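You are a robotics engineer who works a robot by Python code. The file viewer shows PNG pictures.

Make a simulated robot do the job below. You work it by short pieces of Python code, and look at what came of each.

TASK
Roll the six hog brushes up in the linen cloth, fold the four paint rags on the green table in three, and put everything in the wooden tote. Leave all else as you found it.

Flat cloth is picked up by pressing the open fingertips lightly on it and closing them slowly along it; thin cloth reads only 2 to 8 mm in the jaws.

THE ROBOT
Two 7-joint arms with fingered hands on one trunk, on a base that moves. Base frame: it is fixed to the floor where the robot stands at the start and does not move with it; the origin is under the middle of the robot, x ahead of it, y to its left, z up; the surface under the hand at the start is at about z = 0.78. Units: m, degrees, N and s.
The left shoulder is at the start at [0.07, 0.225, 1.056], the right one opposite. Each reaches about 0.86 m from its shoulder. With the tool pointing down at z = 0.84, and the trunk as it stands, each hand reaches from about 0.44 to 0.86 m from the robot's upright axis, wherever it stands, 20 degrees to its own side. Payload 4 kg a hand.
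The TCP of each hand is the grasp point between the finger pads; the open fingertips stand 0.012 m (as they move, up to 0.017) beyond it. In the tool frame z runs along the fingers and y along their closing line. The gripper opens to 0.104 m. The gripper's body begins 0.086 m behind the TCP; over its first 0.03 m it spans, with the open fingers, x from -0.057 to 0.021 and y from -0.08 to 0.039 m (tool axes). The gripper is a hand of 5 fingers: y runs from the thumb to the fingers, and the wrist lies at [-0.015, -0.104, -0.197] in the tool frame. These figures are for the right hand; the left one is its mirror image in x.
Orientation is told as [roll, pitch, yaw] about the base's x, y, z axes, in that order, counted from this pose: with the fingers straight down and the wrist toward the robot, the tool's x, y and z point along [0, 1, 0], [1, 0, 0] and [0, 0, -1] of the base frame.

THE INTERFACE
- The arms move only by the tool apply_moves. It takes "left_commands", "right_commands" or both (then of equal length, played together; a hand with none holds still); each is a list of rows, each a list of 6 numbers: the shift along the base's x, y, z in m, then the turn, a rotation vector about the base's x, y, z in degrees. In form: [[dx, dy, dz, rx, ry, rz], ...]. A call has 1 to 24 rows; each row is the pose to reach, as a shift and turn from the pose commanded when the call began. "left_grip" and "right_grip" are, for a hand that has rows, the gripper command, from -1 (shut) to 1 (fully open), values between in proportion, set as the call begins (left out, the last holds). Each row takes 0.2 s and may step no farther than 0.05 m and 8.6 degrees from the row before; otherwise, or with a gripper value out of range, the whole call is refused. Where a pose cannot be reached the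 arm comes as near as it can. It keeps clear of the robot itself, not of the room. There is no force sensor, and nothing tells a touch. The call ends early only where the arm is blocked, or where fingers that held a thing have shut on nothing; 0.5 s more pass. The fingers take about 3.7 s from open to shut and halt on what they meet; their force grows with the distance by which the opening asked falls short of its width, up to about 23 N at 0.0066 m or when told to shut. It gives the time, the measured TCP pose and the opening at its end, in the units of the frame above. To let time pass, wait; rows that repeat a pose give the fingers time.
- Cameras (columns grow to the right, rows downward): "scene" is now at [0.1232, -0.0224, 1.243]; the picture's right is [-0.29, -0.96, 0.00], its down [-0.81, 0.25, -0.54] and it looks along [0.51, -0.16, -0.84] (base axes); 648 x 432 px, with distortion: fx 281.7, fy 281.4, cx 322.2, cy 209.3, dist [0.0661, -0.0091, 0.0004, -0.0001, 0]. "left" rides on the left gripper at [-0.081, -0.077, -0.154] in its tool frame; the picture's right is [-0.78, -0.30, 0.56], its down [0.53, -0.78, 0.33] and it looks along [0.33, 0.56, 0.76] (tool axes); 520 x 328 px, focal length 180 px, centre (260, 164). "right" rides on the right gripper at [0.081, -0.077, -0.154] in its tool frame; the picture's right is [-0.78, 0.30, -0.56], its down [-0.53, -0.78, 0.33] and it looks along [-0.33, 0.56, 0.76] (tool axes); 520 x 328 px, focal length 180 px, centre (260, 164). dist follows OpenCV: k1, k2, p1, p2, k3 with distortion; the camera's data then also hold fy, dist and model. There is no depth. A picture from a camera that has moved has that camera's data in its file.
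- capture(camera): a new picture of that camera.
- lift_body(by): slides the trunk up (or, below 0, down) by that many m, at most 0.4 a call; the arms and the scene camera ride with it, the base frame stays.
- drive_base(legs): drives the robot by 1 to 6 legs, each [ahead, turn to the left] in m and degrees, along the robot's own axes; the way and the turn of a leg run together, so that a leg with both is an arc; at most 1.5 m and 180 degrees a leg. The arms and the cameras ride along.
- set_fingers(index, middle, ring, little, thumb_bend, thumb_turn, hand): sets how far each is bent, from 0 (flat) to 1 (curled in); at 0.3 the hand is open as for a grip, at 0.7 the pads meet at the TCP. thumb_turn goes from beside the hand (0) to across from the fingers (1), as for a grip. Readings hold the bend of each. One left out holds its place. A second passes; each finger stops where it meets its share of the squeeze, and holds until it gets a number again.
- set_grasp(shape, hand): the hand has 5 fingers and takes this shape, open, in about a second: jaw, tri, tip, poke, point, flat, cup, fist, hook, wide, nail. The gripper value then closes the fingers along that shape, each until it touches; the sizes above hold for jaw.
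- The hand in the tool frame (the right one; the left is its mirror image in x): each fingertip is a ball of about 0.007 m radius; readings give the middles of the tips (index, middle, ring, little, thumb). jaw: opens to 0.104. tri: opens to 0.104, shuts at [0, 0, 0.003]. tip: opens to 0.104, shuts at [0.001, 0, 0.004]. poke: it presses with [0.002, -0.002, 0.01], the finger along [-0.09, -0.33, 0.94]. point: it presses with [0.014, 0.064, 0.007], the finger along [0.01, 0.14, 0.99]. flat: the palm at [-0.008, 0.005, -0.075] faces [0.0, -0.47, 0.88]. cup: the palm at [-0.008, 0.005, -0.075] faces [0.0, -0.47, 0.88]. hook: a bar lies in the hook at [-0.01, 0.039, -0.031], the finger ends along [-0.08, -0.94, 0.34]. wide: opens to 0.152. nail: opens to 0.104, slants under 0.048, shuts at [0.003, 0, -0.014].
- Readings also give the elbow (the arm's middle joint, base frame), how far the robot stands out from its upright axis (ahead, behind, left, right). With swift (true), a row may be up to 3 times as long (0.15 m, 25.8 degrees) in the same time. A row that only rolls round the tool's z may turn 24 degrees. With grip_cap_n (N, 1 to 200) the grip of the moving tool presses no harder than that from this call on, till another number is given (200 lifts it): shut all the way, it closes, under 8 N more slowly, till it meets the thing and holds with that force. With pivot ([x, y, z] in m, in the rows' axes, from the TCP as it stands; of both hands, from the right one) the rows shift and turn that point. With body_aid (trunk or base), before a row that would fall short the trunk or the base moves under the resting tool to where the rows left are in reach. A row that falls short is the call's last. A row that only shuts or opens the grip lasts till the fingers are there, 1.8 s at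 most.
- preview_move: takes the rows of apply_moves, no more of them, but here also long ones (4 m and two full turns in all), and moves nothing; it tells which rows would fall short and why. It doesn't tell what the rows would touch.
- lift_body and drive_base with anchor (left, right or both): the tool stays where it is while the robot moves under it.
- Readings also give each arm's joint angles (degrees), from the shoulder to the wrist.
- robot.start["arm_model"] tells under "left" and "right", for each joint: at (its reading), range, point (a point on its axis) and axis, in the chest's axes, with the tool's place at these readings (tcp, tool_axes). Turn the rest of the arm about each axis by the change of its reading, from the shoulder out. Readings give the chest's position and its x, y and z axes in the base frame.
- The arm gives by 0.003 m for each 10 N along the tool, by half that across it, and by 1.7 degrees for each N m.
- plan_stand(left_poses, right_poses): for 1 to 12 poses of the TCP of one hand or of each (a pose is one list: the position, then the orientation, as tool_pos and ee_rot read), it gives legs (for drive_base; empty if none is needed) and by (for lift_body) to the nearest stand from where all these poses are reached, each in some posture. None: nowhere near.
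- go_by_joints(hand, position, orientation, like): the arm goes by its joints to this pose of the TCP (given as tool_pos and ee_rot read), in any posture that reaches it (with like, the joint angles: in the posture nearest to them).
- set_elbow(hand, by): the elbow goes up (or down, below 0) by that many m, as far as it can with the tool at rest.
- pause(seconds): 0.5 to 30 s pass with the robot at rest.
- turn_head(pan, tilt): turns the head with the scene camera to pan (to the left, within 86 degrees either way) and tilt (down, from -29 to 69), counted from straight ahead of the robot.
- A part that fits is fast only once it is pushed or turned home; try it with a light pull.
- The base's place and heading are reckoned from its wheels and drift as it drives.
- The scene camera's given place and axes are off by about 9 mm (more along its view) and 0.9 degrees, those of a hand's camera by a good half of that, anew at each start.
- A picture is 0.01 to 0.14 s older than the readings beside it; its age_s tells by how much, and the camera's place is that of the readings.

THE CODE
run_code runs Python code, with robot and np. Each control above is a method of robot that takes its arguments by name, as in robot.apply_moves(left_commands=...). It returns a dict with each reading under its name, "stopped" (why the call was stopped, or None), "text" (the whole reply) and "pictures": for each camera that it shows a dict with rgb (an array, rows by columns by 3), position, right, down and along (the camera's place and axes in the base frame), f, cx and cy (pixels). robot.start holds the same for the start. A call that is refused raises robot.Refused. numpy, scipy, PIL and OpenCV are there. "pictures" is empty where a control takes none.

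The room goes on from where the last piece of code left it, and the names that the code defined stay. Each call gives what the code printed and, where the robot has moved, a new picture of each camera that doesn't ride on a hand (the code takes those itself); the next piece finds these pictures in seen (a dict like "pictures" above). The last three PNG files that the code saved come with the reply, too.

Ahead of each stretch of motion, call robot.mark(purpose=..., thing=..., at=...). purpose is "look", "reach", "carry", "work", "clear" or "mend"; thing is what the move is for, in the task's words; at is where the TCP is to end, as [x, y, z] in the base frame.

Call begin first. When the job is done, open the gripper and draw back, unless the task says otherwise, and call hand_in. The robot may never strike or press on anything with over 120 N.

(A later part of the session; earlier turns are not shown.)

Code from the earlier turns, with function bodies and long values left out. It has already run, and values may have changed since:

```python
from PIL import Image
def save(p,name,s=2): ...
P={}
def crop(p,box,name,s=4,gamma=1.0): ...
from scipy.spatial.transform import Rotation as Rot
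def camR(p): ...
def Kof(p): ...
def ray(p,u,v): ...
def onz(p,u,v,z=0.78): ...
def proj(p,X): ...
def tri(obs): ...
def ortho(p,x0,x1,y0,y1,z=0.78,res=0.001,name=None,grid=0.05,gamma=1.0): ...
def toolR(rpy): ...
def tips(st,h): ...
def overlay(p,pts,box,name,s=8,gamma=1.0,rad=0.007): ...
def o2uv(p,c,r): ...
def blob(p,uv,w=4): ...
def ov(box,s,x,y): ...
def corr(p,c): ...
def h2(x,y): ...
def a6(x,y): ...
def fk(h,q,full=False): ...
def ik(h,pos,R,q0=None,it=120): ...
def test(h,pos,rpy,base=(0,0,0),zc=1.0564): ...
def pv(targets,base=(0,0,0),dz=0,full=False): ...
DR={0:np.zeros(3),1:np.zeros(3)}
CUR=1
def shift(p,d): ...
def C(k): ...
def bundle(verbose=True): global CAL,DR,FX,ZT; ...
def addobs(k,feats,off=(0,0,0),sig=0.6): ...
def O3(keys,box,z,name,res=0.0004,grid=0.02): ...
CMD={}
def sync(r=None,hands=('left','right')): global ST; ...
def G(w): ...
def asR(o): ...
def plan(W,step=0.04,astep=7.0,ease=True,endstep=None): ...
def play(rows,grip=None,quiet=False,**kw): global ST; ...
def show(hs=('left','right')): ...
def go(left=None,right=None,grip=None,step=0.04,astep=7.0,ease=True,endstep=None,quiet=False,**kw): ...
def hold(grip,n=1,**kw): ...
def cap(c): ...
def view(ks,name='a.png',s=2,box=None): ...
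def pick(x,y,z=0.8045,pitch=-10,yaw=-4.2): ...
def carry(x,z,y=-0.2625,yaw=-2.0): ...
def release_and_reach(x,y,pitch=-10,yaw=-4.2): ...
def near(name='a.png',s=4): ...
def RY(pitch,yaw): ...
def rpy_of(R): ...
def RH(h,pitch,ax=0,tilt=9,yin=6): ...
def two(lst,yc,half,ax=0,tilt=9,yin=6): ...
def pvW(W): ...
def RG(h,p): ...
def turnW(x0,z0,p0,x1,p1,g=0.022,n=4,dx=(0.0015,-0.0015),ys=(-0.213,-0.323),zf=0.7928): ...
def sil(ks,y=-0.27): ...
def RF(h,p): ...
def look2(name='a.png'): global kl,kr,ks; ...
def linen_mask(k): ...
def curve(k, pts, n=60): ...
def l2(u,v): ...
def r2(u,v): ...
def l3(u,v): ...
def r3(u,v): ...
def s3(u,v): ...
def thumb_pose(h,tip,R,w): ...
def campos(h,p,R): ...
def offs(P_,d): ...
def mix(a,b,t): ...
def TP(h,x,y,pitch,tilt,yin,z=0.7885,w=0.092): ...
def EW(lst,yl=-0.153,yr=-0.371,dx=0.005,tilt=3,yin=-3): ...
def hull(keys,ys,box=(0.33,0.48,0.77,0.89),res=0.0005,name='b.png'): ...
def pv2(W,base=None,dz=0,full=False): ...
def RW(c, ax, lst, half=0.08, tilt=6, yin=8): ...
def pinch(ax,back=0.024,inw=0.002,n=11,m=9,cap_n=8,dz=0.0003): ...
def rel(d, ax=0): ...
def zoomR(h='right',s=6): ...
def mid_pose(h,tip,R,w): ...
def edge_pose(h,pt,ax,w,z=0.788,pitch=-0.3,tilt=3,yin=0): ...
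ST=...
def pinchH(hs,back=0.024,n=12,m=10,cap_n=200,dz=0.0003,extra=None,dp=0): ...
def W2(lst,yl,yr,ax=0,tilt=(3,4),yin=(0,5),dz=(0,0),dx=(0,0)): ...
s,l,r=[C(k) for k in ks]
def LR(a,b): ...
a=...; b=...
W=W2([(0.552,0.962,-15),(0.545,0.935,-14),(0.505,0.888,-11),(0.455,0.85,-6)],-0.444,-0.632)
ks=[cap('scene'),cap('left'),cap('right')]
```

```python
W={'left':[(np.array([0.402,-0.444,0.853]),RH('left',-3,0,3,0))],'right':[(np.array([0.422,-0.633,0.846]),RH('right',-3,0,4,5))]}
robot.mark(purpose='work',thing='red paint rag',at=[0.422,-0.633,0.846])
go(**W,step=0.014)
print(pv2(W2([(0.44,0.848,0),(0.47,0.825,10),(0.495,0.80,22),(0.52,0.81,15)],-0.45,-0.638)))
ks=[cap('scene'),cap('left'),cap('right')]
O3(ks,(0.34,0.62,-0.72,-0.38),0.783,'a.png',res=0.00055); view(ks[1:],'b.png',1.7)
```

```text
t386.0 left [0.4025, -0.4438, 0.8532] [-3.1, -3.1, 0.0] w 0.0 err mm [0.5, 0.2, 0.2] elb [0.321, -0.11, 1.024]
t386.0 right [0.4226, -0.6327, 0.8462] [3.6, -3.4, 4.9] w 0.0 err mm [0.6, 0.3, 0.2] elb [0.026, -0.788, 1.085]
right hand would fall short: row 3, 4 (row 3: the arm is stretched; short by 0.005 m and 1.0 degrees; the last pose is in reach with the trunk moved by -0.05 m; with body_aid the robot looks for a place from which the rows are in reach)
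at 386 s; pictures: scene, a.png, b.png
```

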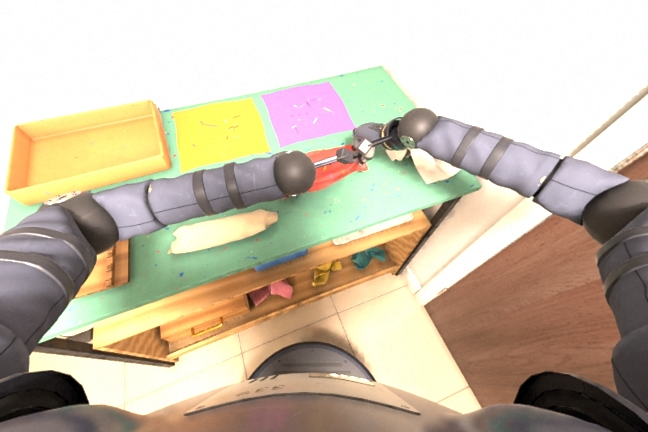

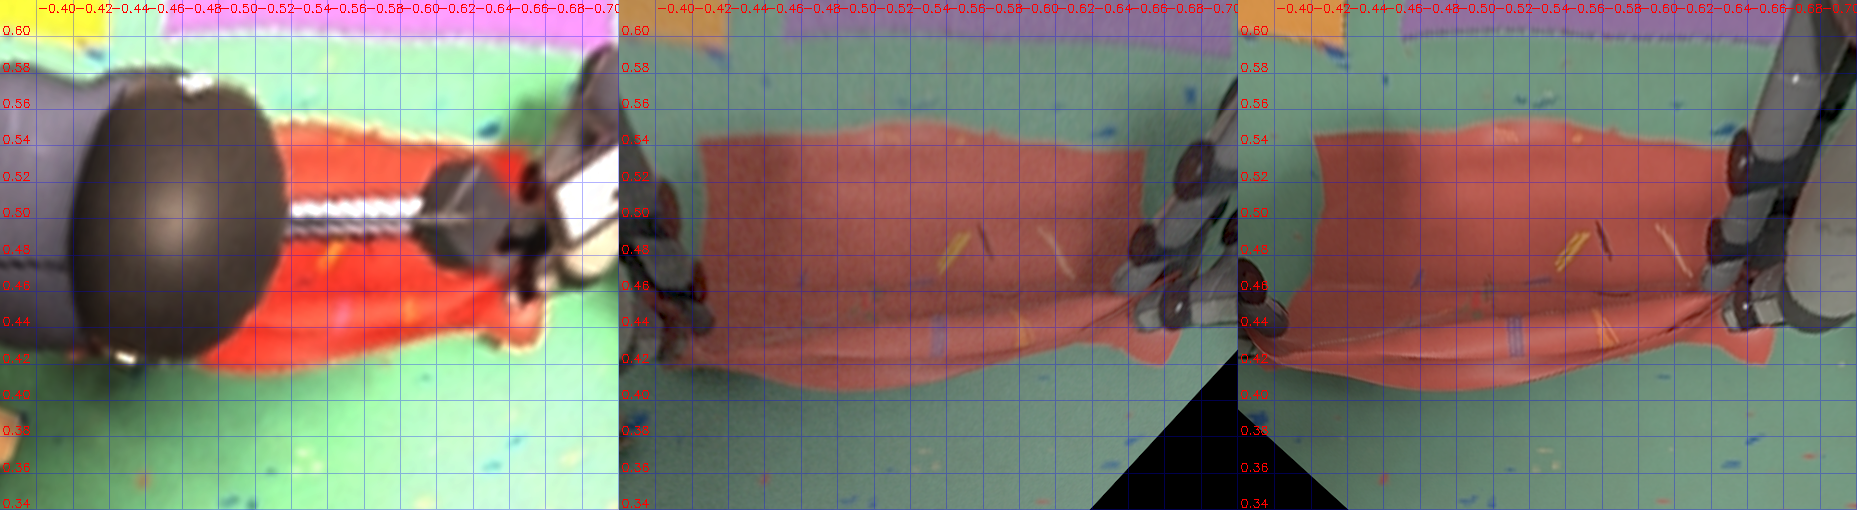

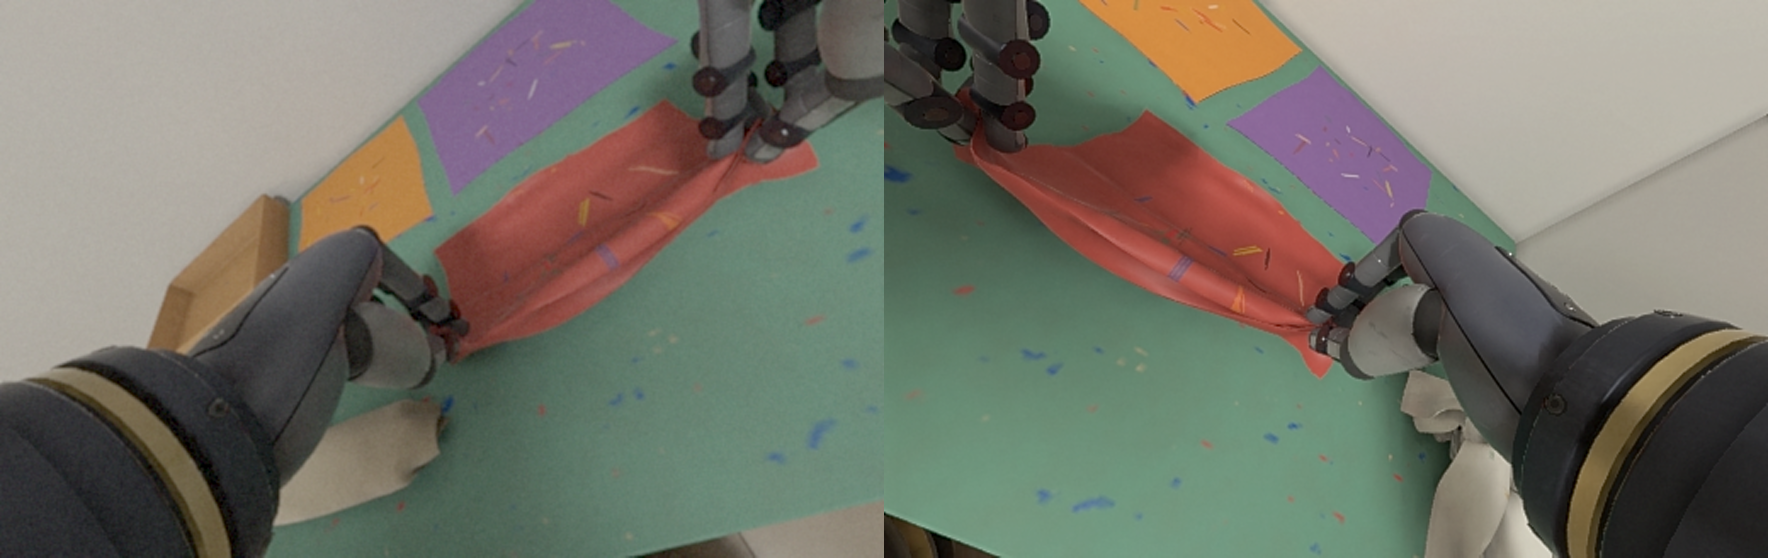

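```python
W={'left':[(np.array([x,-0.444,z]),RH('left',p,0,3,0)) for x,z,p in [(0.445,0.857,0),(0.477,0.845,5),(0.505,0.822,11),(0.526,0.801,16)]],
   'right':[(np.array([x,-0.633,z]),RH('right',p,0,4,5)) for x,z,p in [(0.445,0.844,0),(0.468,0.834,5),(0.49,0.817,11),(0.507,0.801,16)]]}
print(pv2(W))
robot.mark(purpose='work',thing='red paint rag',at=[0.507,-0.633,0.801])
go(**W,step=0.012)
ks=[cap('scene'),cap('left'),cap('right')]
O3(ks,(0.36,0.62,-0.72,-0.38),0.787,'a.png',res=0.00055); view(ks[1:],'b.png',1.7)
```

```text
every row is in reach
t389.2 left [0.5265, -0.4435, 0.801] [-3.3, 15.9, 0.1] w 0.0 err mm [0.5, 0.5, 0.0] elb [0.333, -0.145, 1.048]
t389.2 right [0.5078, -0.6324, 0.8013] [5.3, 15.4, 5.3] w 0.0002 err mm [0.8, 0.6, 0.3] elb [0.165, -0.631, 1.1]
at 389 s; pictures: scene, a.png, b.png
```

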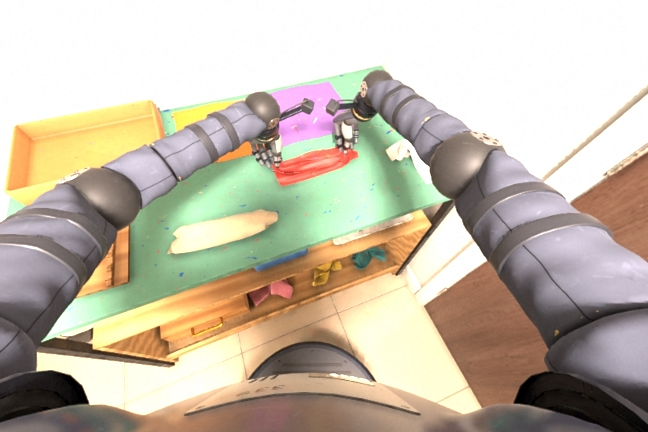

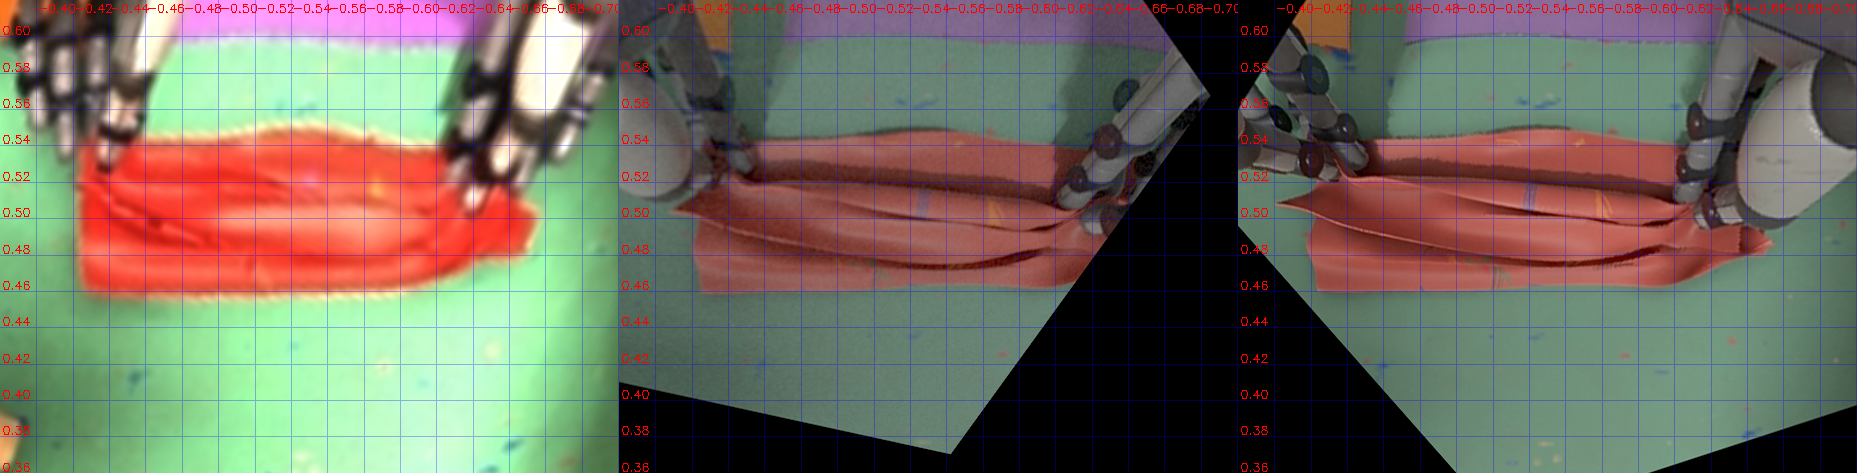

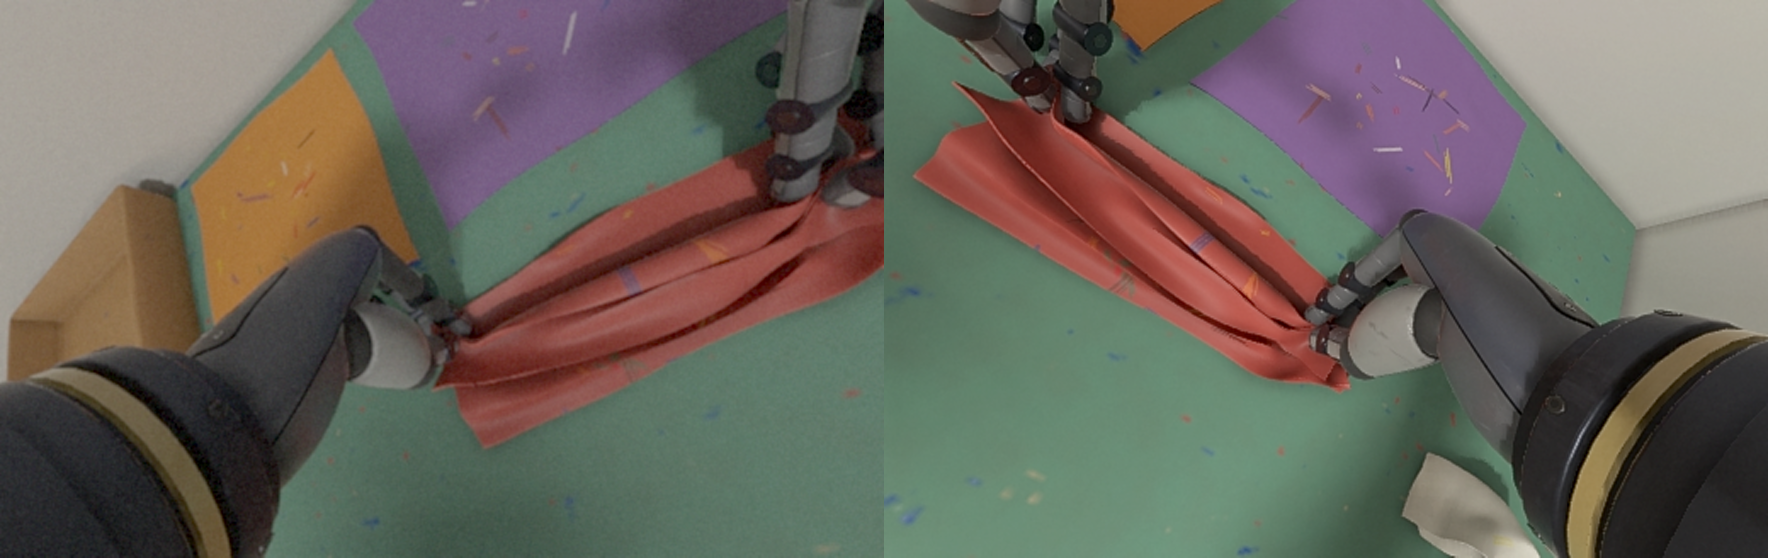

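```python
robot.mark(purpose='clear',thing='red paint rag',at=[0.55,-0.633,0.86])
hold({'left':G(0.024),'right':G(0.024)},1,quiet=True)
W={'left':[(np.array([x,-0.444,z]),RH('left',p,0,3,0)) for x,z,p in [(0.545,0.8025,10),(0.572,0.803,3),(0.58,0.825,-4),(0.565,0.875,-12)]],
   'right':[(np.array([x,-0.633,z]),RH('right',p,0,4,5)) for x,z,p in [(0.527,0.8025,9),(0.556,0.803,1),(0.565,0.825,-5),(0.555,0.875,-12)]]}
print(pv2(W))
go(**W,step=0.012)
ks=[cap('scene'),cap('left'),cap('right')]
O3(ks,(0.38,0.62,-0.72,-0.38),0.787,'a.png',res=0.00055); view(ks[1:],'b.png',1.7)
```

```text
every row is in reach
t393.7 left [0.5649, -0.4434, 0.8749] [-2.8, -11.8, -0.1] w 0.0246 err mm [-0.1, 0.6, -0.1] elb [0.341, -0.119, 1.059]
t393.7 right [0.5556, -0.6328, 0.8752] [2.6, -12.4, 5.0] w 0.0258 err mm [0.6, 0.2, 0.2] elb [0.112, -0.721, 1.097]
at 394 s; pictures: scene, a.png, b.png
```

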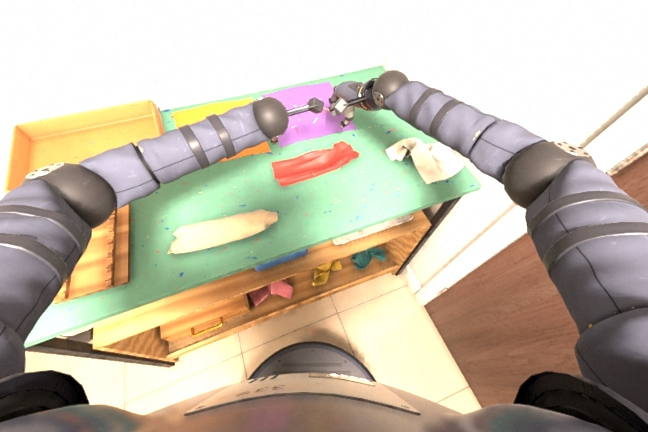

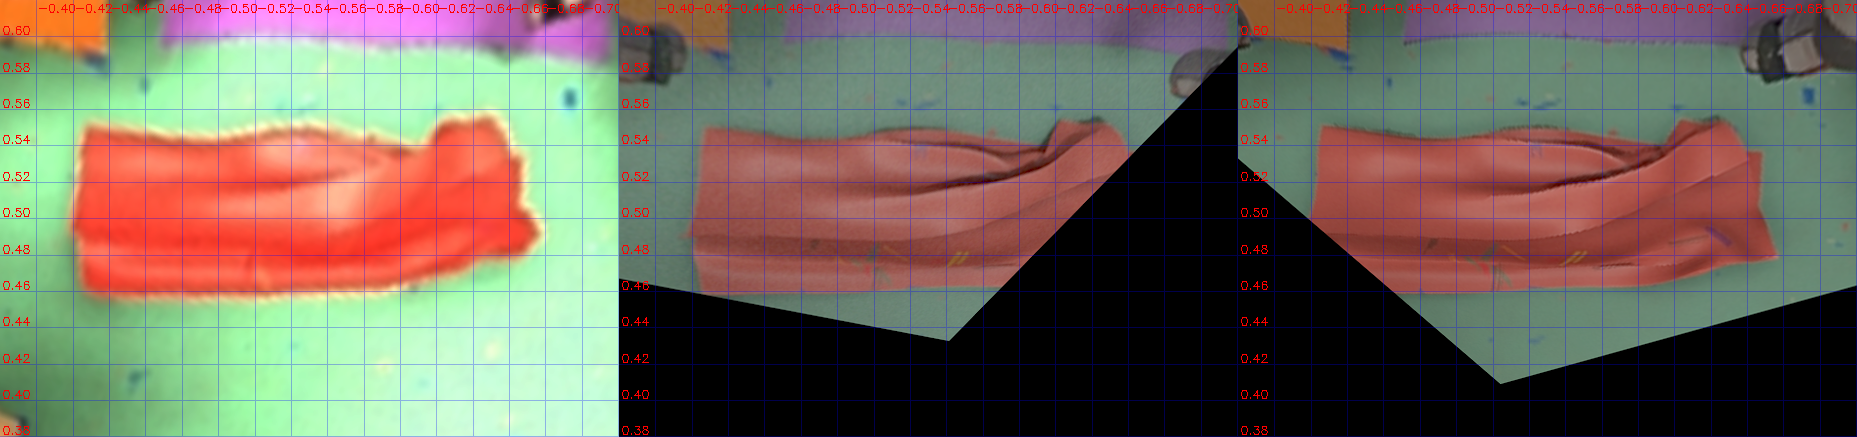

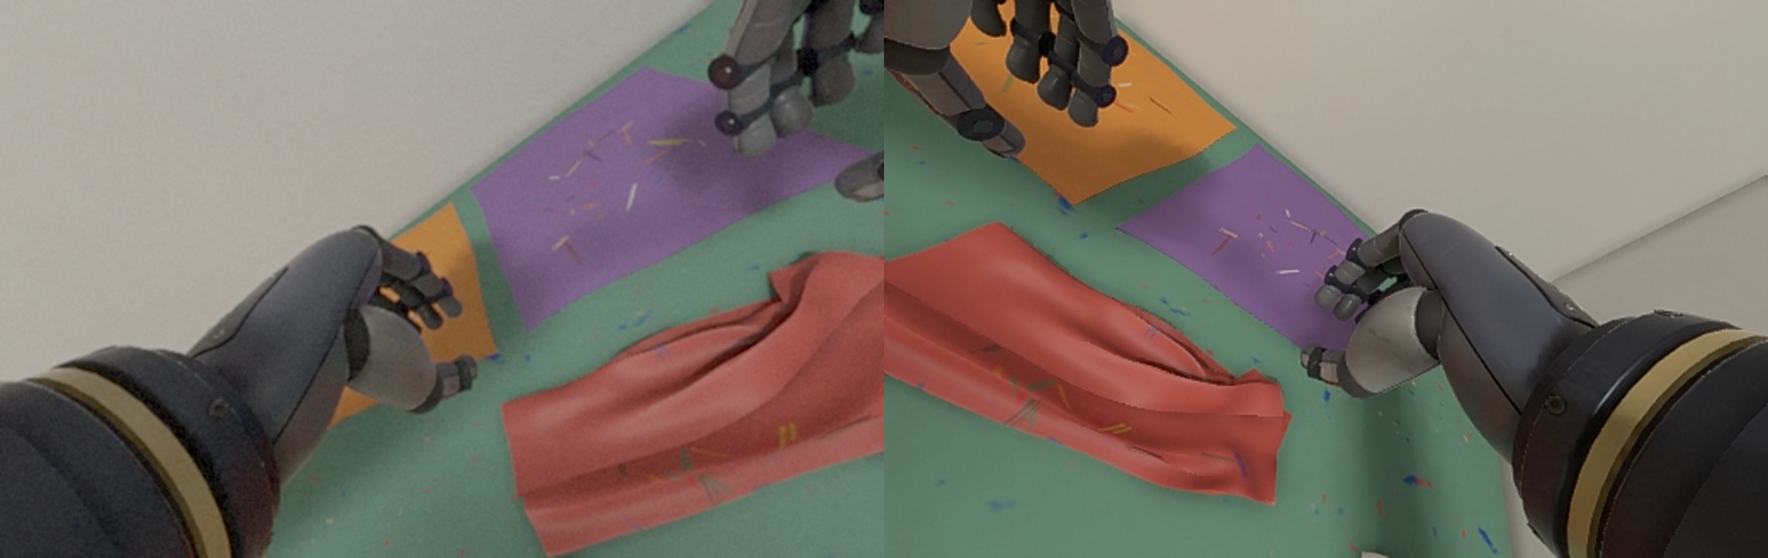

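```python
s,l,r=[C(k) for k in ks]
a=overlay(P[ks[1]],[],(280,130,520,328),None,5,0.55); Image.fromarray(a).save('a.png')
b=overlay(P[ks[2]],[],(0,120,270,310),None,5,0.7); Image.fromarray(b).save('b.png')
for z in (0.785,0.795,0.805): print(z,onz(r,(1283-884)/1.7,415/1.7,z).round(3),onz(l,516/1.7,496/1.7,z).round(3))
```

```text
0.785 [ 0.534 -0.662  0.785] [ 0.491 -0.417  0.785]
0.795 [ 0.53  -0.658  0.795] [ 0.489 -0.421  0.795]
0.805 [ 0.525 -0.654  0.805] [ 0.488 -0.425  0.805]
at 394 s; pictures: a.png, b.png
```

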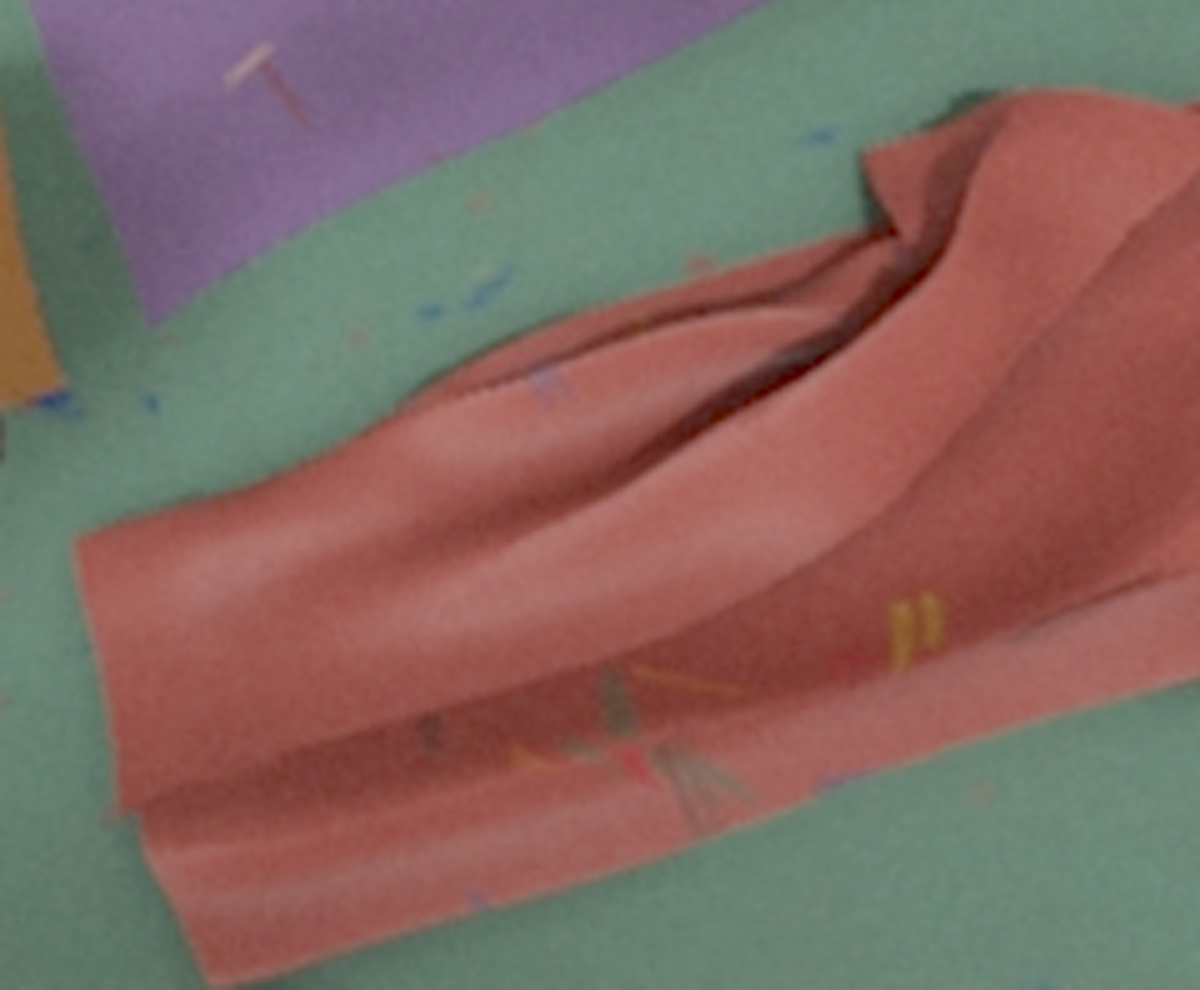

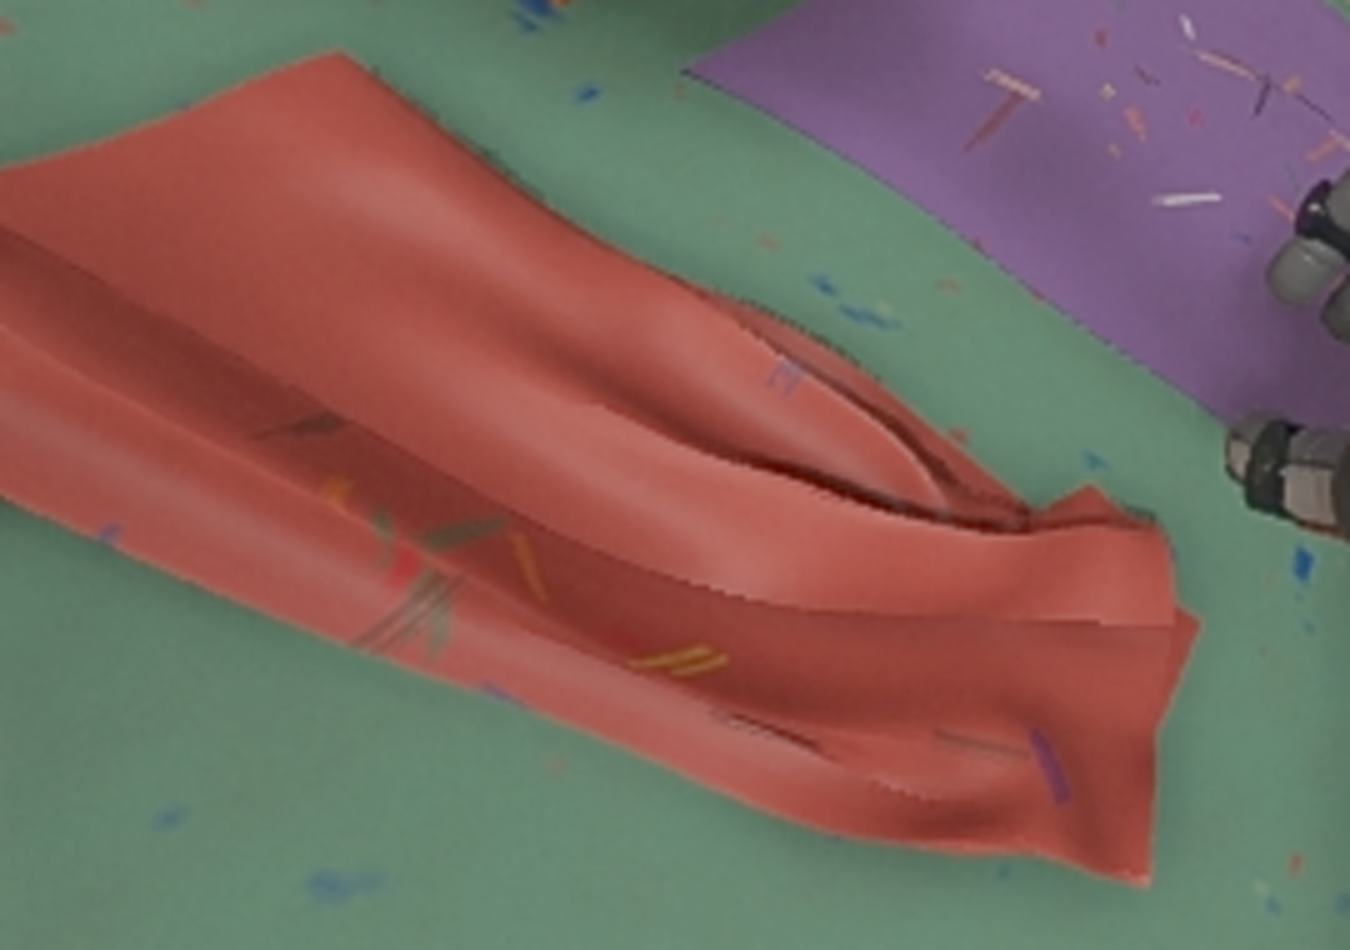

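```python
Rl=RH('left',14,0,7,0); Rr=RH('right',14,0,7,4); w=0.045
def MP(h,x,y,z): return mid_pose(h,[x,y,z],Rl if h=='left' else Rr,w)
W={'left':[MP('left',0.515,-0.44,0.83),MP('left',0.503,-0.44,0.806),MP('left',0.502,-0.44,0.7935)],
   'right':[MP('right',0.545,-0.636,0.83),MP('right',0.538,-0.636,0.806),MP('right',0.537,-0.636,0.7935)]}
print(pv2(W), np.linalg.norm(campos('left',*W['left'][-1])-campos('right',*W['right'][-1])) if True else '')
```

```text
every row is in reach 0.06611753172158694
at 394 s; pictures: scene
```

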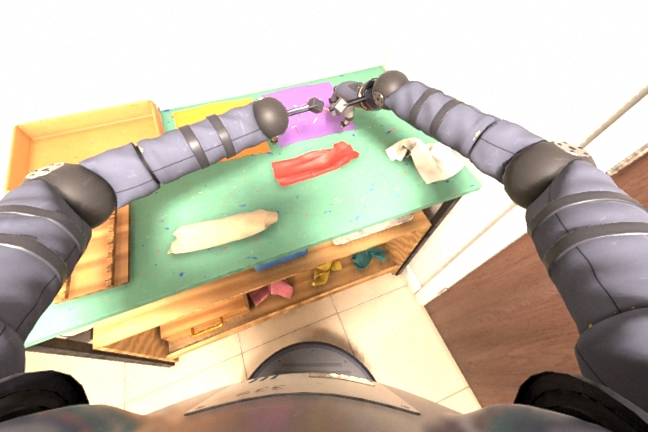

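```python
robot.mark(purpose='work',thing='red paint rag',at=list(W['right'][-1][0]))
go(**W,grip={'left':G(w),'right':G(w)},step=0.02,endstep=0.004)
print(tips(ST,'left').round(4)); print(tips(ST,'right').round(4))
ks=[cap('scene'),cap('left'),cap('right')]
O3(ks,(0.40,0.62,-0.72,-0.38),0.787,'a.png',res=0.00055); view(ks[1:],'b.png',1.7)
```

```text
t395.8 left [0.4747, -0.4506, 0.8055] [-6.9, 14.0, 0.0] w 0.0438 err mm [0.5, -0.2, -0.4] elb [0.324, -0.117, 1.029]
t395.8 right [0.5089, -0.6277, 0.806] [7.8, 13.3, 4.1] w 0.045 err mm [0.5, -0.0, 0.2] elb [0.155, -0.652, 1.095]
[[ 0.502  -0.4567  0.7953]
 [ 0.5012 -0.4404  0.7937]
 [ 0.5025 -0.4234  0.7948]
 [ 0.5075 -0.4068  0.8043]
 [ 0.4445 -0.4512  0.81  ]]
[[ 0.5356 -0.6193  0.7961]
 [ 0.5366 -0.6368  0.7943]
 [ 0.5386 -0.6533  0.7942]
 [ 0.5445 -0.6683  0.8055]
 [ 0.4786 -0.6296  0.8092]]
at 396 s; pictures: scene, a.png, b.png
```

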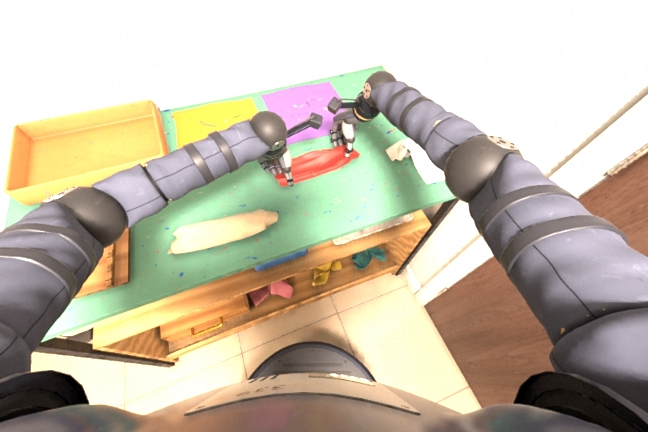

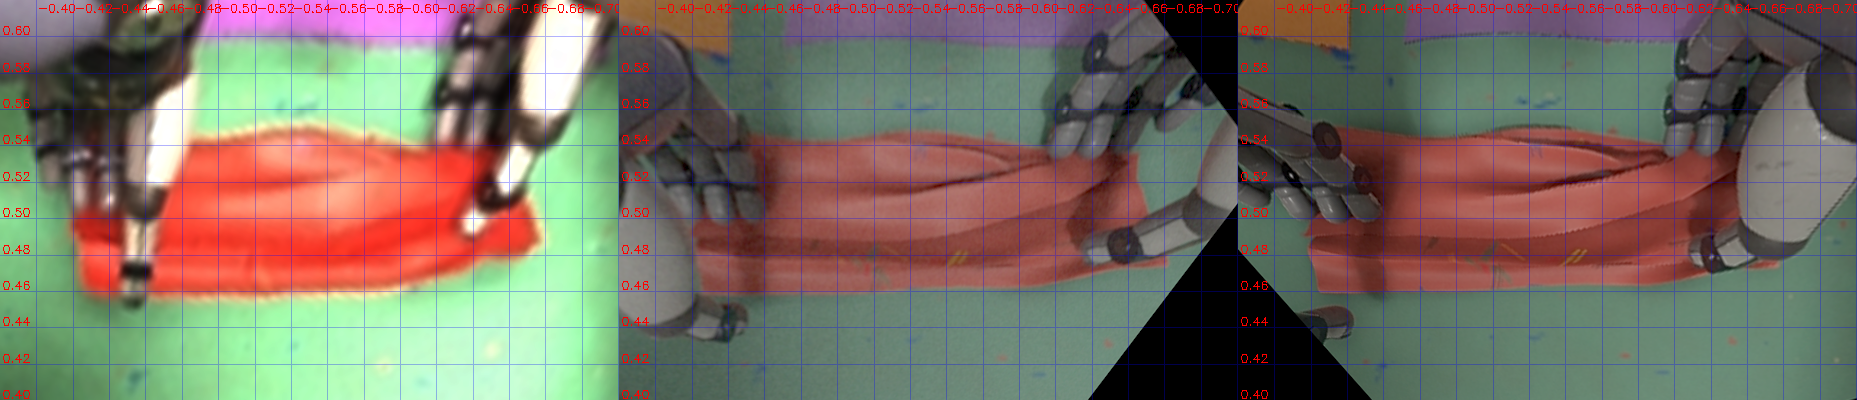

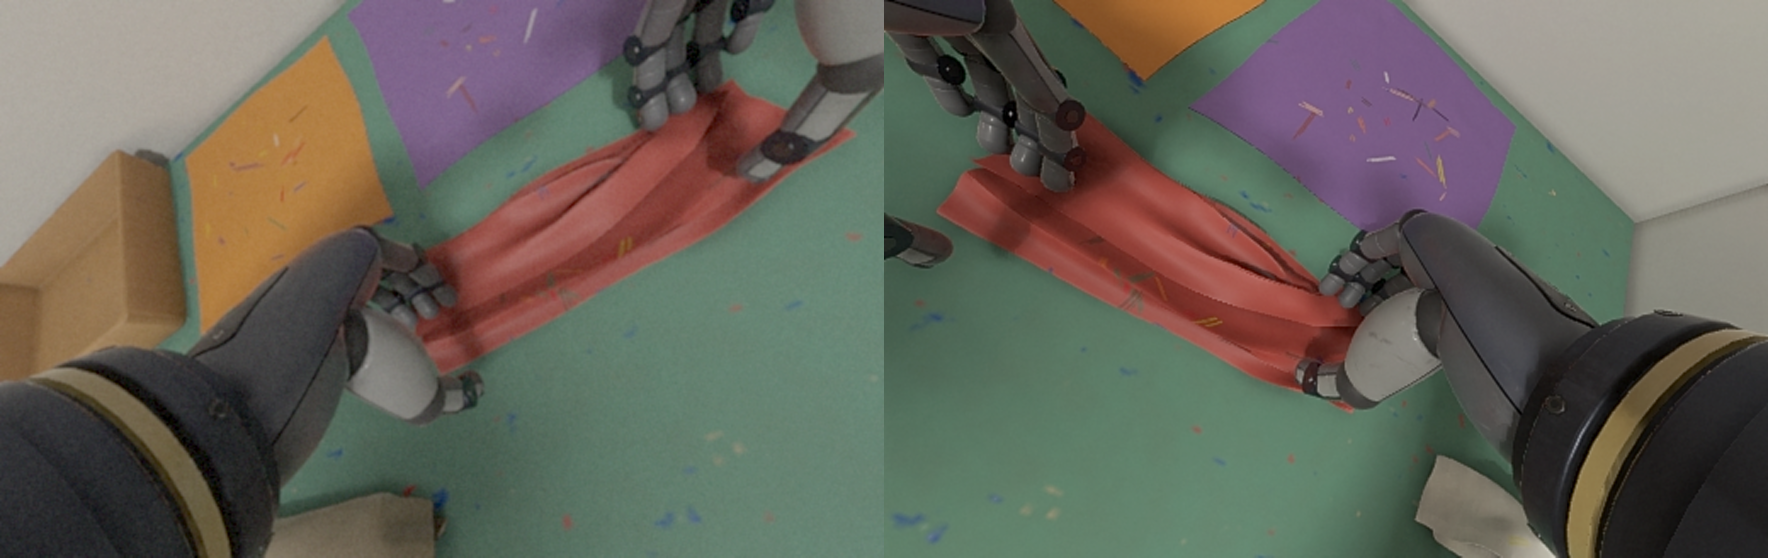

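```python
def shift(d,n,**kw):
    return play({h:np.c_[np.outer(np.arange(1,n+1)/n,v[:3]),np.zeros((n,3))] for h,v in d.items()},**kw)
play({'left':np.array([[0,0,-0.0018,0,0,0],[-0.004,0,-0.002,0,0,0],[-0.009,0,-0.002,0,0,0],[-0.014,0,-0.002,0,0,0]]),
      'right':np.array([[0,0,-0.001,0,0,0],[-0.006,0,-0.0012,0,0,0],[-0.013,0,-0.0015,0,0,0],[-0.02,0,-0.0018,0,0,0]])})
print(tips(ST,'left')[:3].round(4)); print(tips(ST,'right')[:3].round(4))
ks=[cap('scene'),cap('left'),cap('right')]
O3(ks,(0.40,0.62,-0.72,-0.38),0.787,'a.png',res=0.00055); view(ks[1:],'b.png',1.7)
```

```text
t397.3 left [0.461, -0.4498, 0.8039] [-6.9, 13.9, 0.0] w 0.044 err mm [0.8, 0.6, -0.0] elb [0.321, -0.113, 1.025]
t397.3 right [0.4887, -0.6275, 0.8039] [7.8, 13.3, 4.1] w 0.0451 err mm [0.3, 0.2, -0.1] elb [0.134, -0.688, 1.092]
[[ 0.4884 -0.4559  0.7937]
 [ 0.4892 -0.4399  0.7927]
 [ 0.4888 -0.4226  0.7932]]
[[ 0.5154 -0.6191  0.794 ]
 [ 0.5164 -0.6366  0.7922]
 [ 0.5184 -0.6531  0.7921]]
Traceback (most recent call last):
  File "code136", line 7, in <module>
    O3(ks,(0.40,0.62,-0.72,-0.38),0.787,'a.png',res=0.00055); view(ks[1:],'b.png',1.7)
    ~~^^^^^^^^^^^^^^^^^^^^^^^^^^^^^^^^^^^^^^^^^^^^^^^^^^^^^^
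  File "code13", line 59, in O3
    ims=[ortho(C(k),*box,z=z,res=res,grid=grid,gamma=g[CAMOF[k]]) for k in keys]
               ~^^^
  File "code13", line 9, in C
    def C(k): return shift(corr(P[k],CAL[CAMOF[k]]),DR[EP[k]])
                     ~~~~~^^^^^^^^^^^^^^^^^^^^^^^^^^^^^^^^^^^^
  File "code136", line 2, in shift
    return play({h:np.c_[np.outer(np.arange(1,n+1)/n,v[:3]),np.zeros((n,3))] for h,v in d.items()},**kw)
                                  ~~~~~~~~~^^^^^^^
ValueError: The truth value of an array with more than one element is ambiguous. Use a.any() or a.all()
at 397 s; pictures: scene
```

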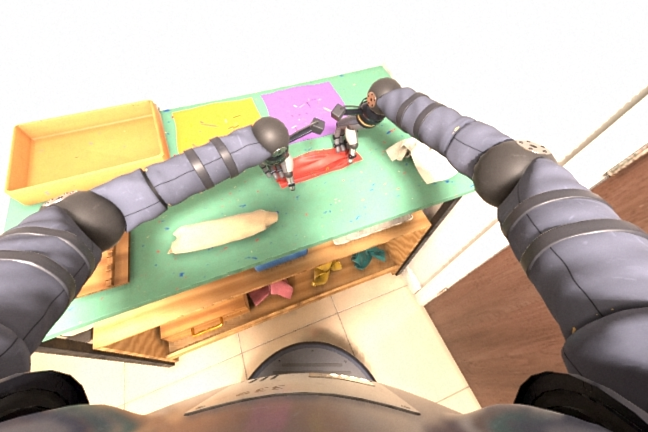

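```python
del shift
import linecache
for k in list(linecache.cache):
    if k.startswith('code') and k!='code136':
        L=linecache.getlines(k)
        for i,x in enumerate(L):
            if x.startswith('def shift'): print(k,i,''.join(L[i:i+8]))
print(DR,CUR)
```

```text
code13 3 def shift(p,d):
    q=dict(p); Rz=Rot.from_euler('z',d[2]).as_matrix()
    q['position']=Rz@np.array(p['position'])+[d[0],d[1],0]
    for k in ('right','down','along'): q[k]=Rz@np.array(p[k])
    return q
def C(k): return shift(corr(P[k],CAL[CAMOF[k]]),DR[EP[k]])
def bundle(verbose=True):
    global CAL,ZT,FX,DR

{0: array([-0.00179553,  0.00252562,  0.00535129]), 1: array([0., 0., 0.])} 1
at 397 s; pictures: none, as the robot has not moved
```

```python
def shift(p,d):
    q=dict(p); Rz=Rot.from_euler('z',d[2]).as_matrix()
    q['position']=Rz@np.array(p['position'])+[d[0],d[1],0]
    for k in ('right','down','along'): q[k]=Rz@np.array(p[k])
    return q
def look3(box,z=0.787,res=0.00055):
    global ks,s,l,r
    ks=[cap('scene'),cap('left'),cap('right')]; s,l,r=[C(k) for k in ks]
    O3(ks,box,z,'a.png',res=res); view(ks[1:],'b.png',1.7)
look3((0.40,0.62,-0.72,-0.38))
```

```text
at 397 s; pictures: a.png, b.png
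```

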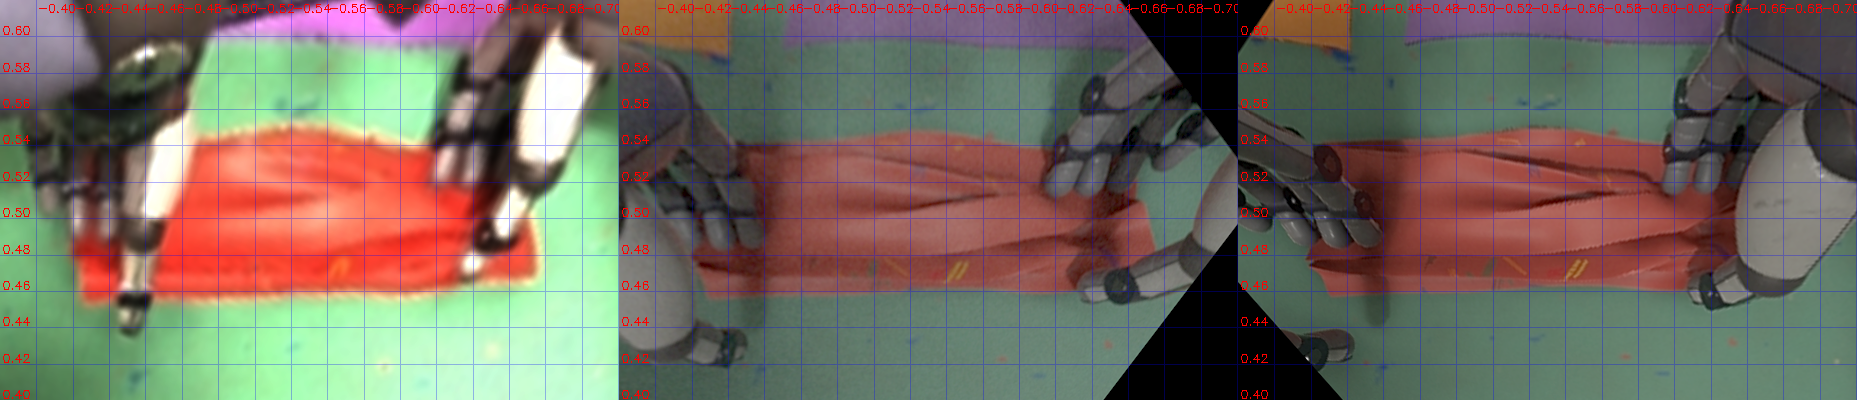

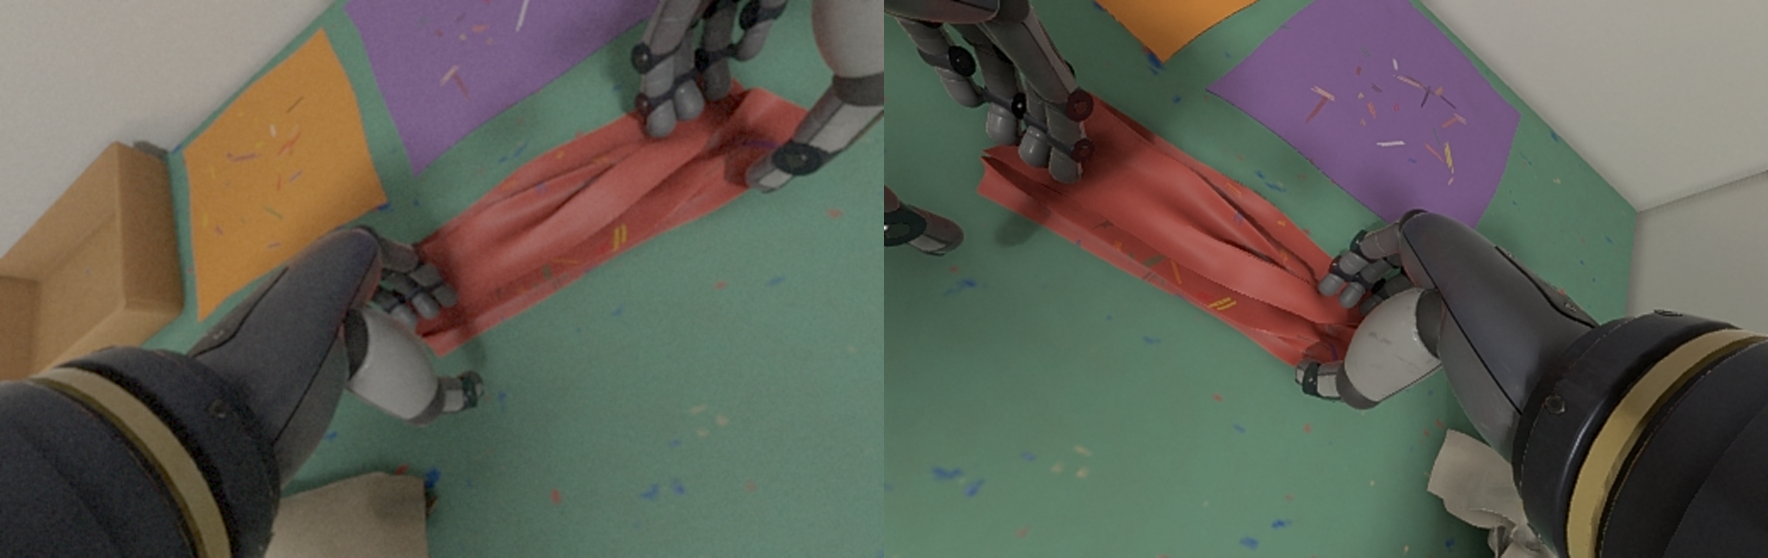

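```python
robot.mark(purpose='clear',thing='red paint rag',at=[0.47,-0.64,0.89])
W={'left':[offs(CMD['left'],[-0.004,0,0.012]),(np.array([0.46,-0.44,0.89]),RH('left',-8,0,3,0))],
   'right':[offs(CMD['right'],[-0.006,0,0.012]),(np.array([0.47,-0.65,0.89]),RH('right',-8,-5,3,0))]}
go(**W,step=0.025)
look3((0.40,0.62,-0.72,-0.38))
view(ks[:1],'c.png',4,(240,90,520,240))
```

```text
t399.1 left [0.4603, -0.4403, 0.8903] [-2.9, -8.2, -0.1] w 0.044 err mm [0.3, -0.3, 0.3] elb [0.337, -0.105, 1.05]
t399.1 right [0.4705, -0.6505, 0.8896] [3.0, -7.8, -5.1] w 0.0451 err mm [0.5, -0.5, -0.4] elb [0.054, -0.782, 1.112]
at 399 s; pictures: scene, a.png, b.png, c.png
```

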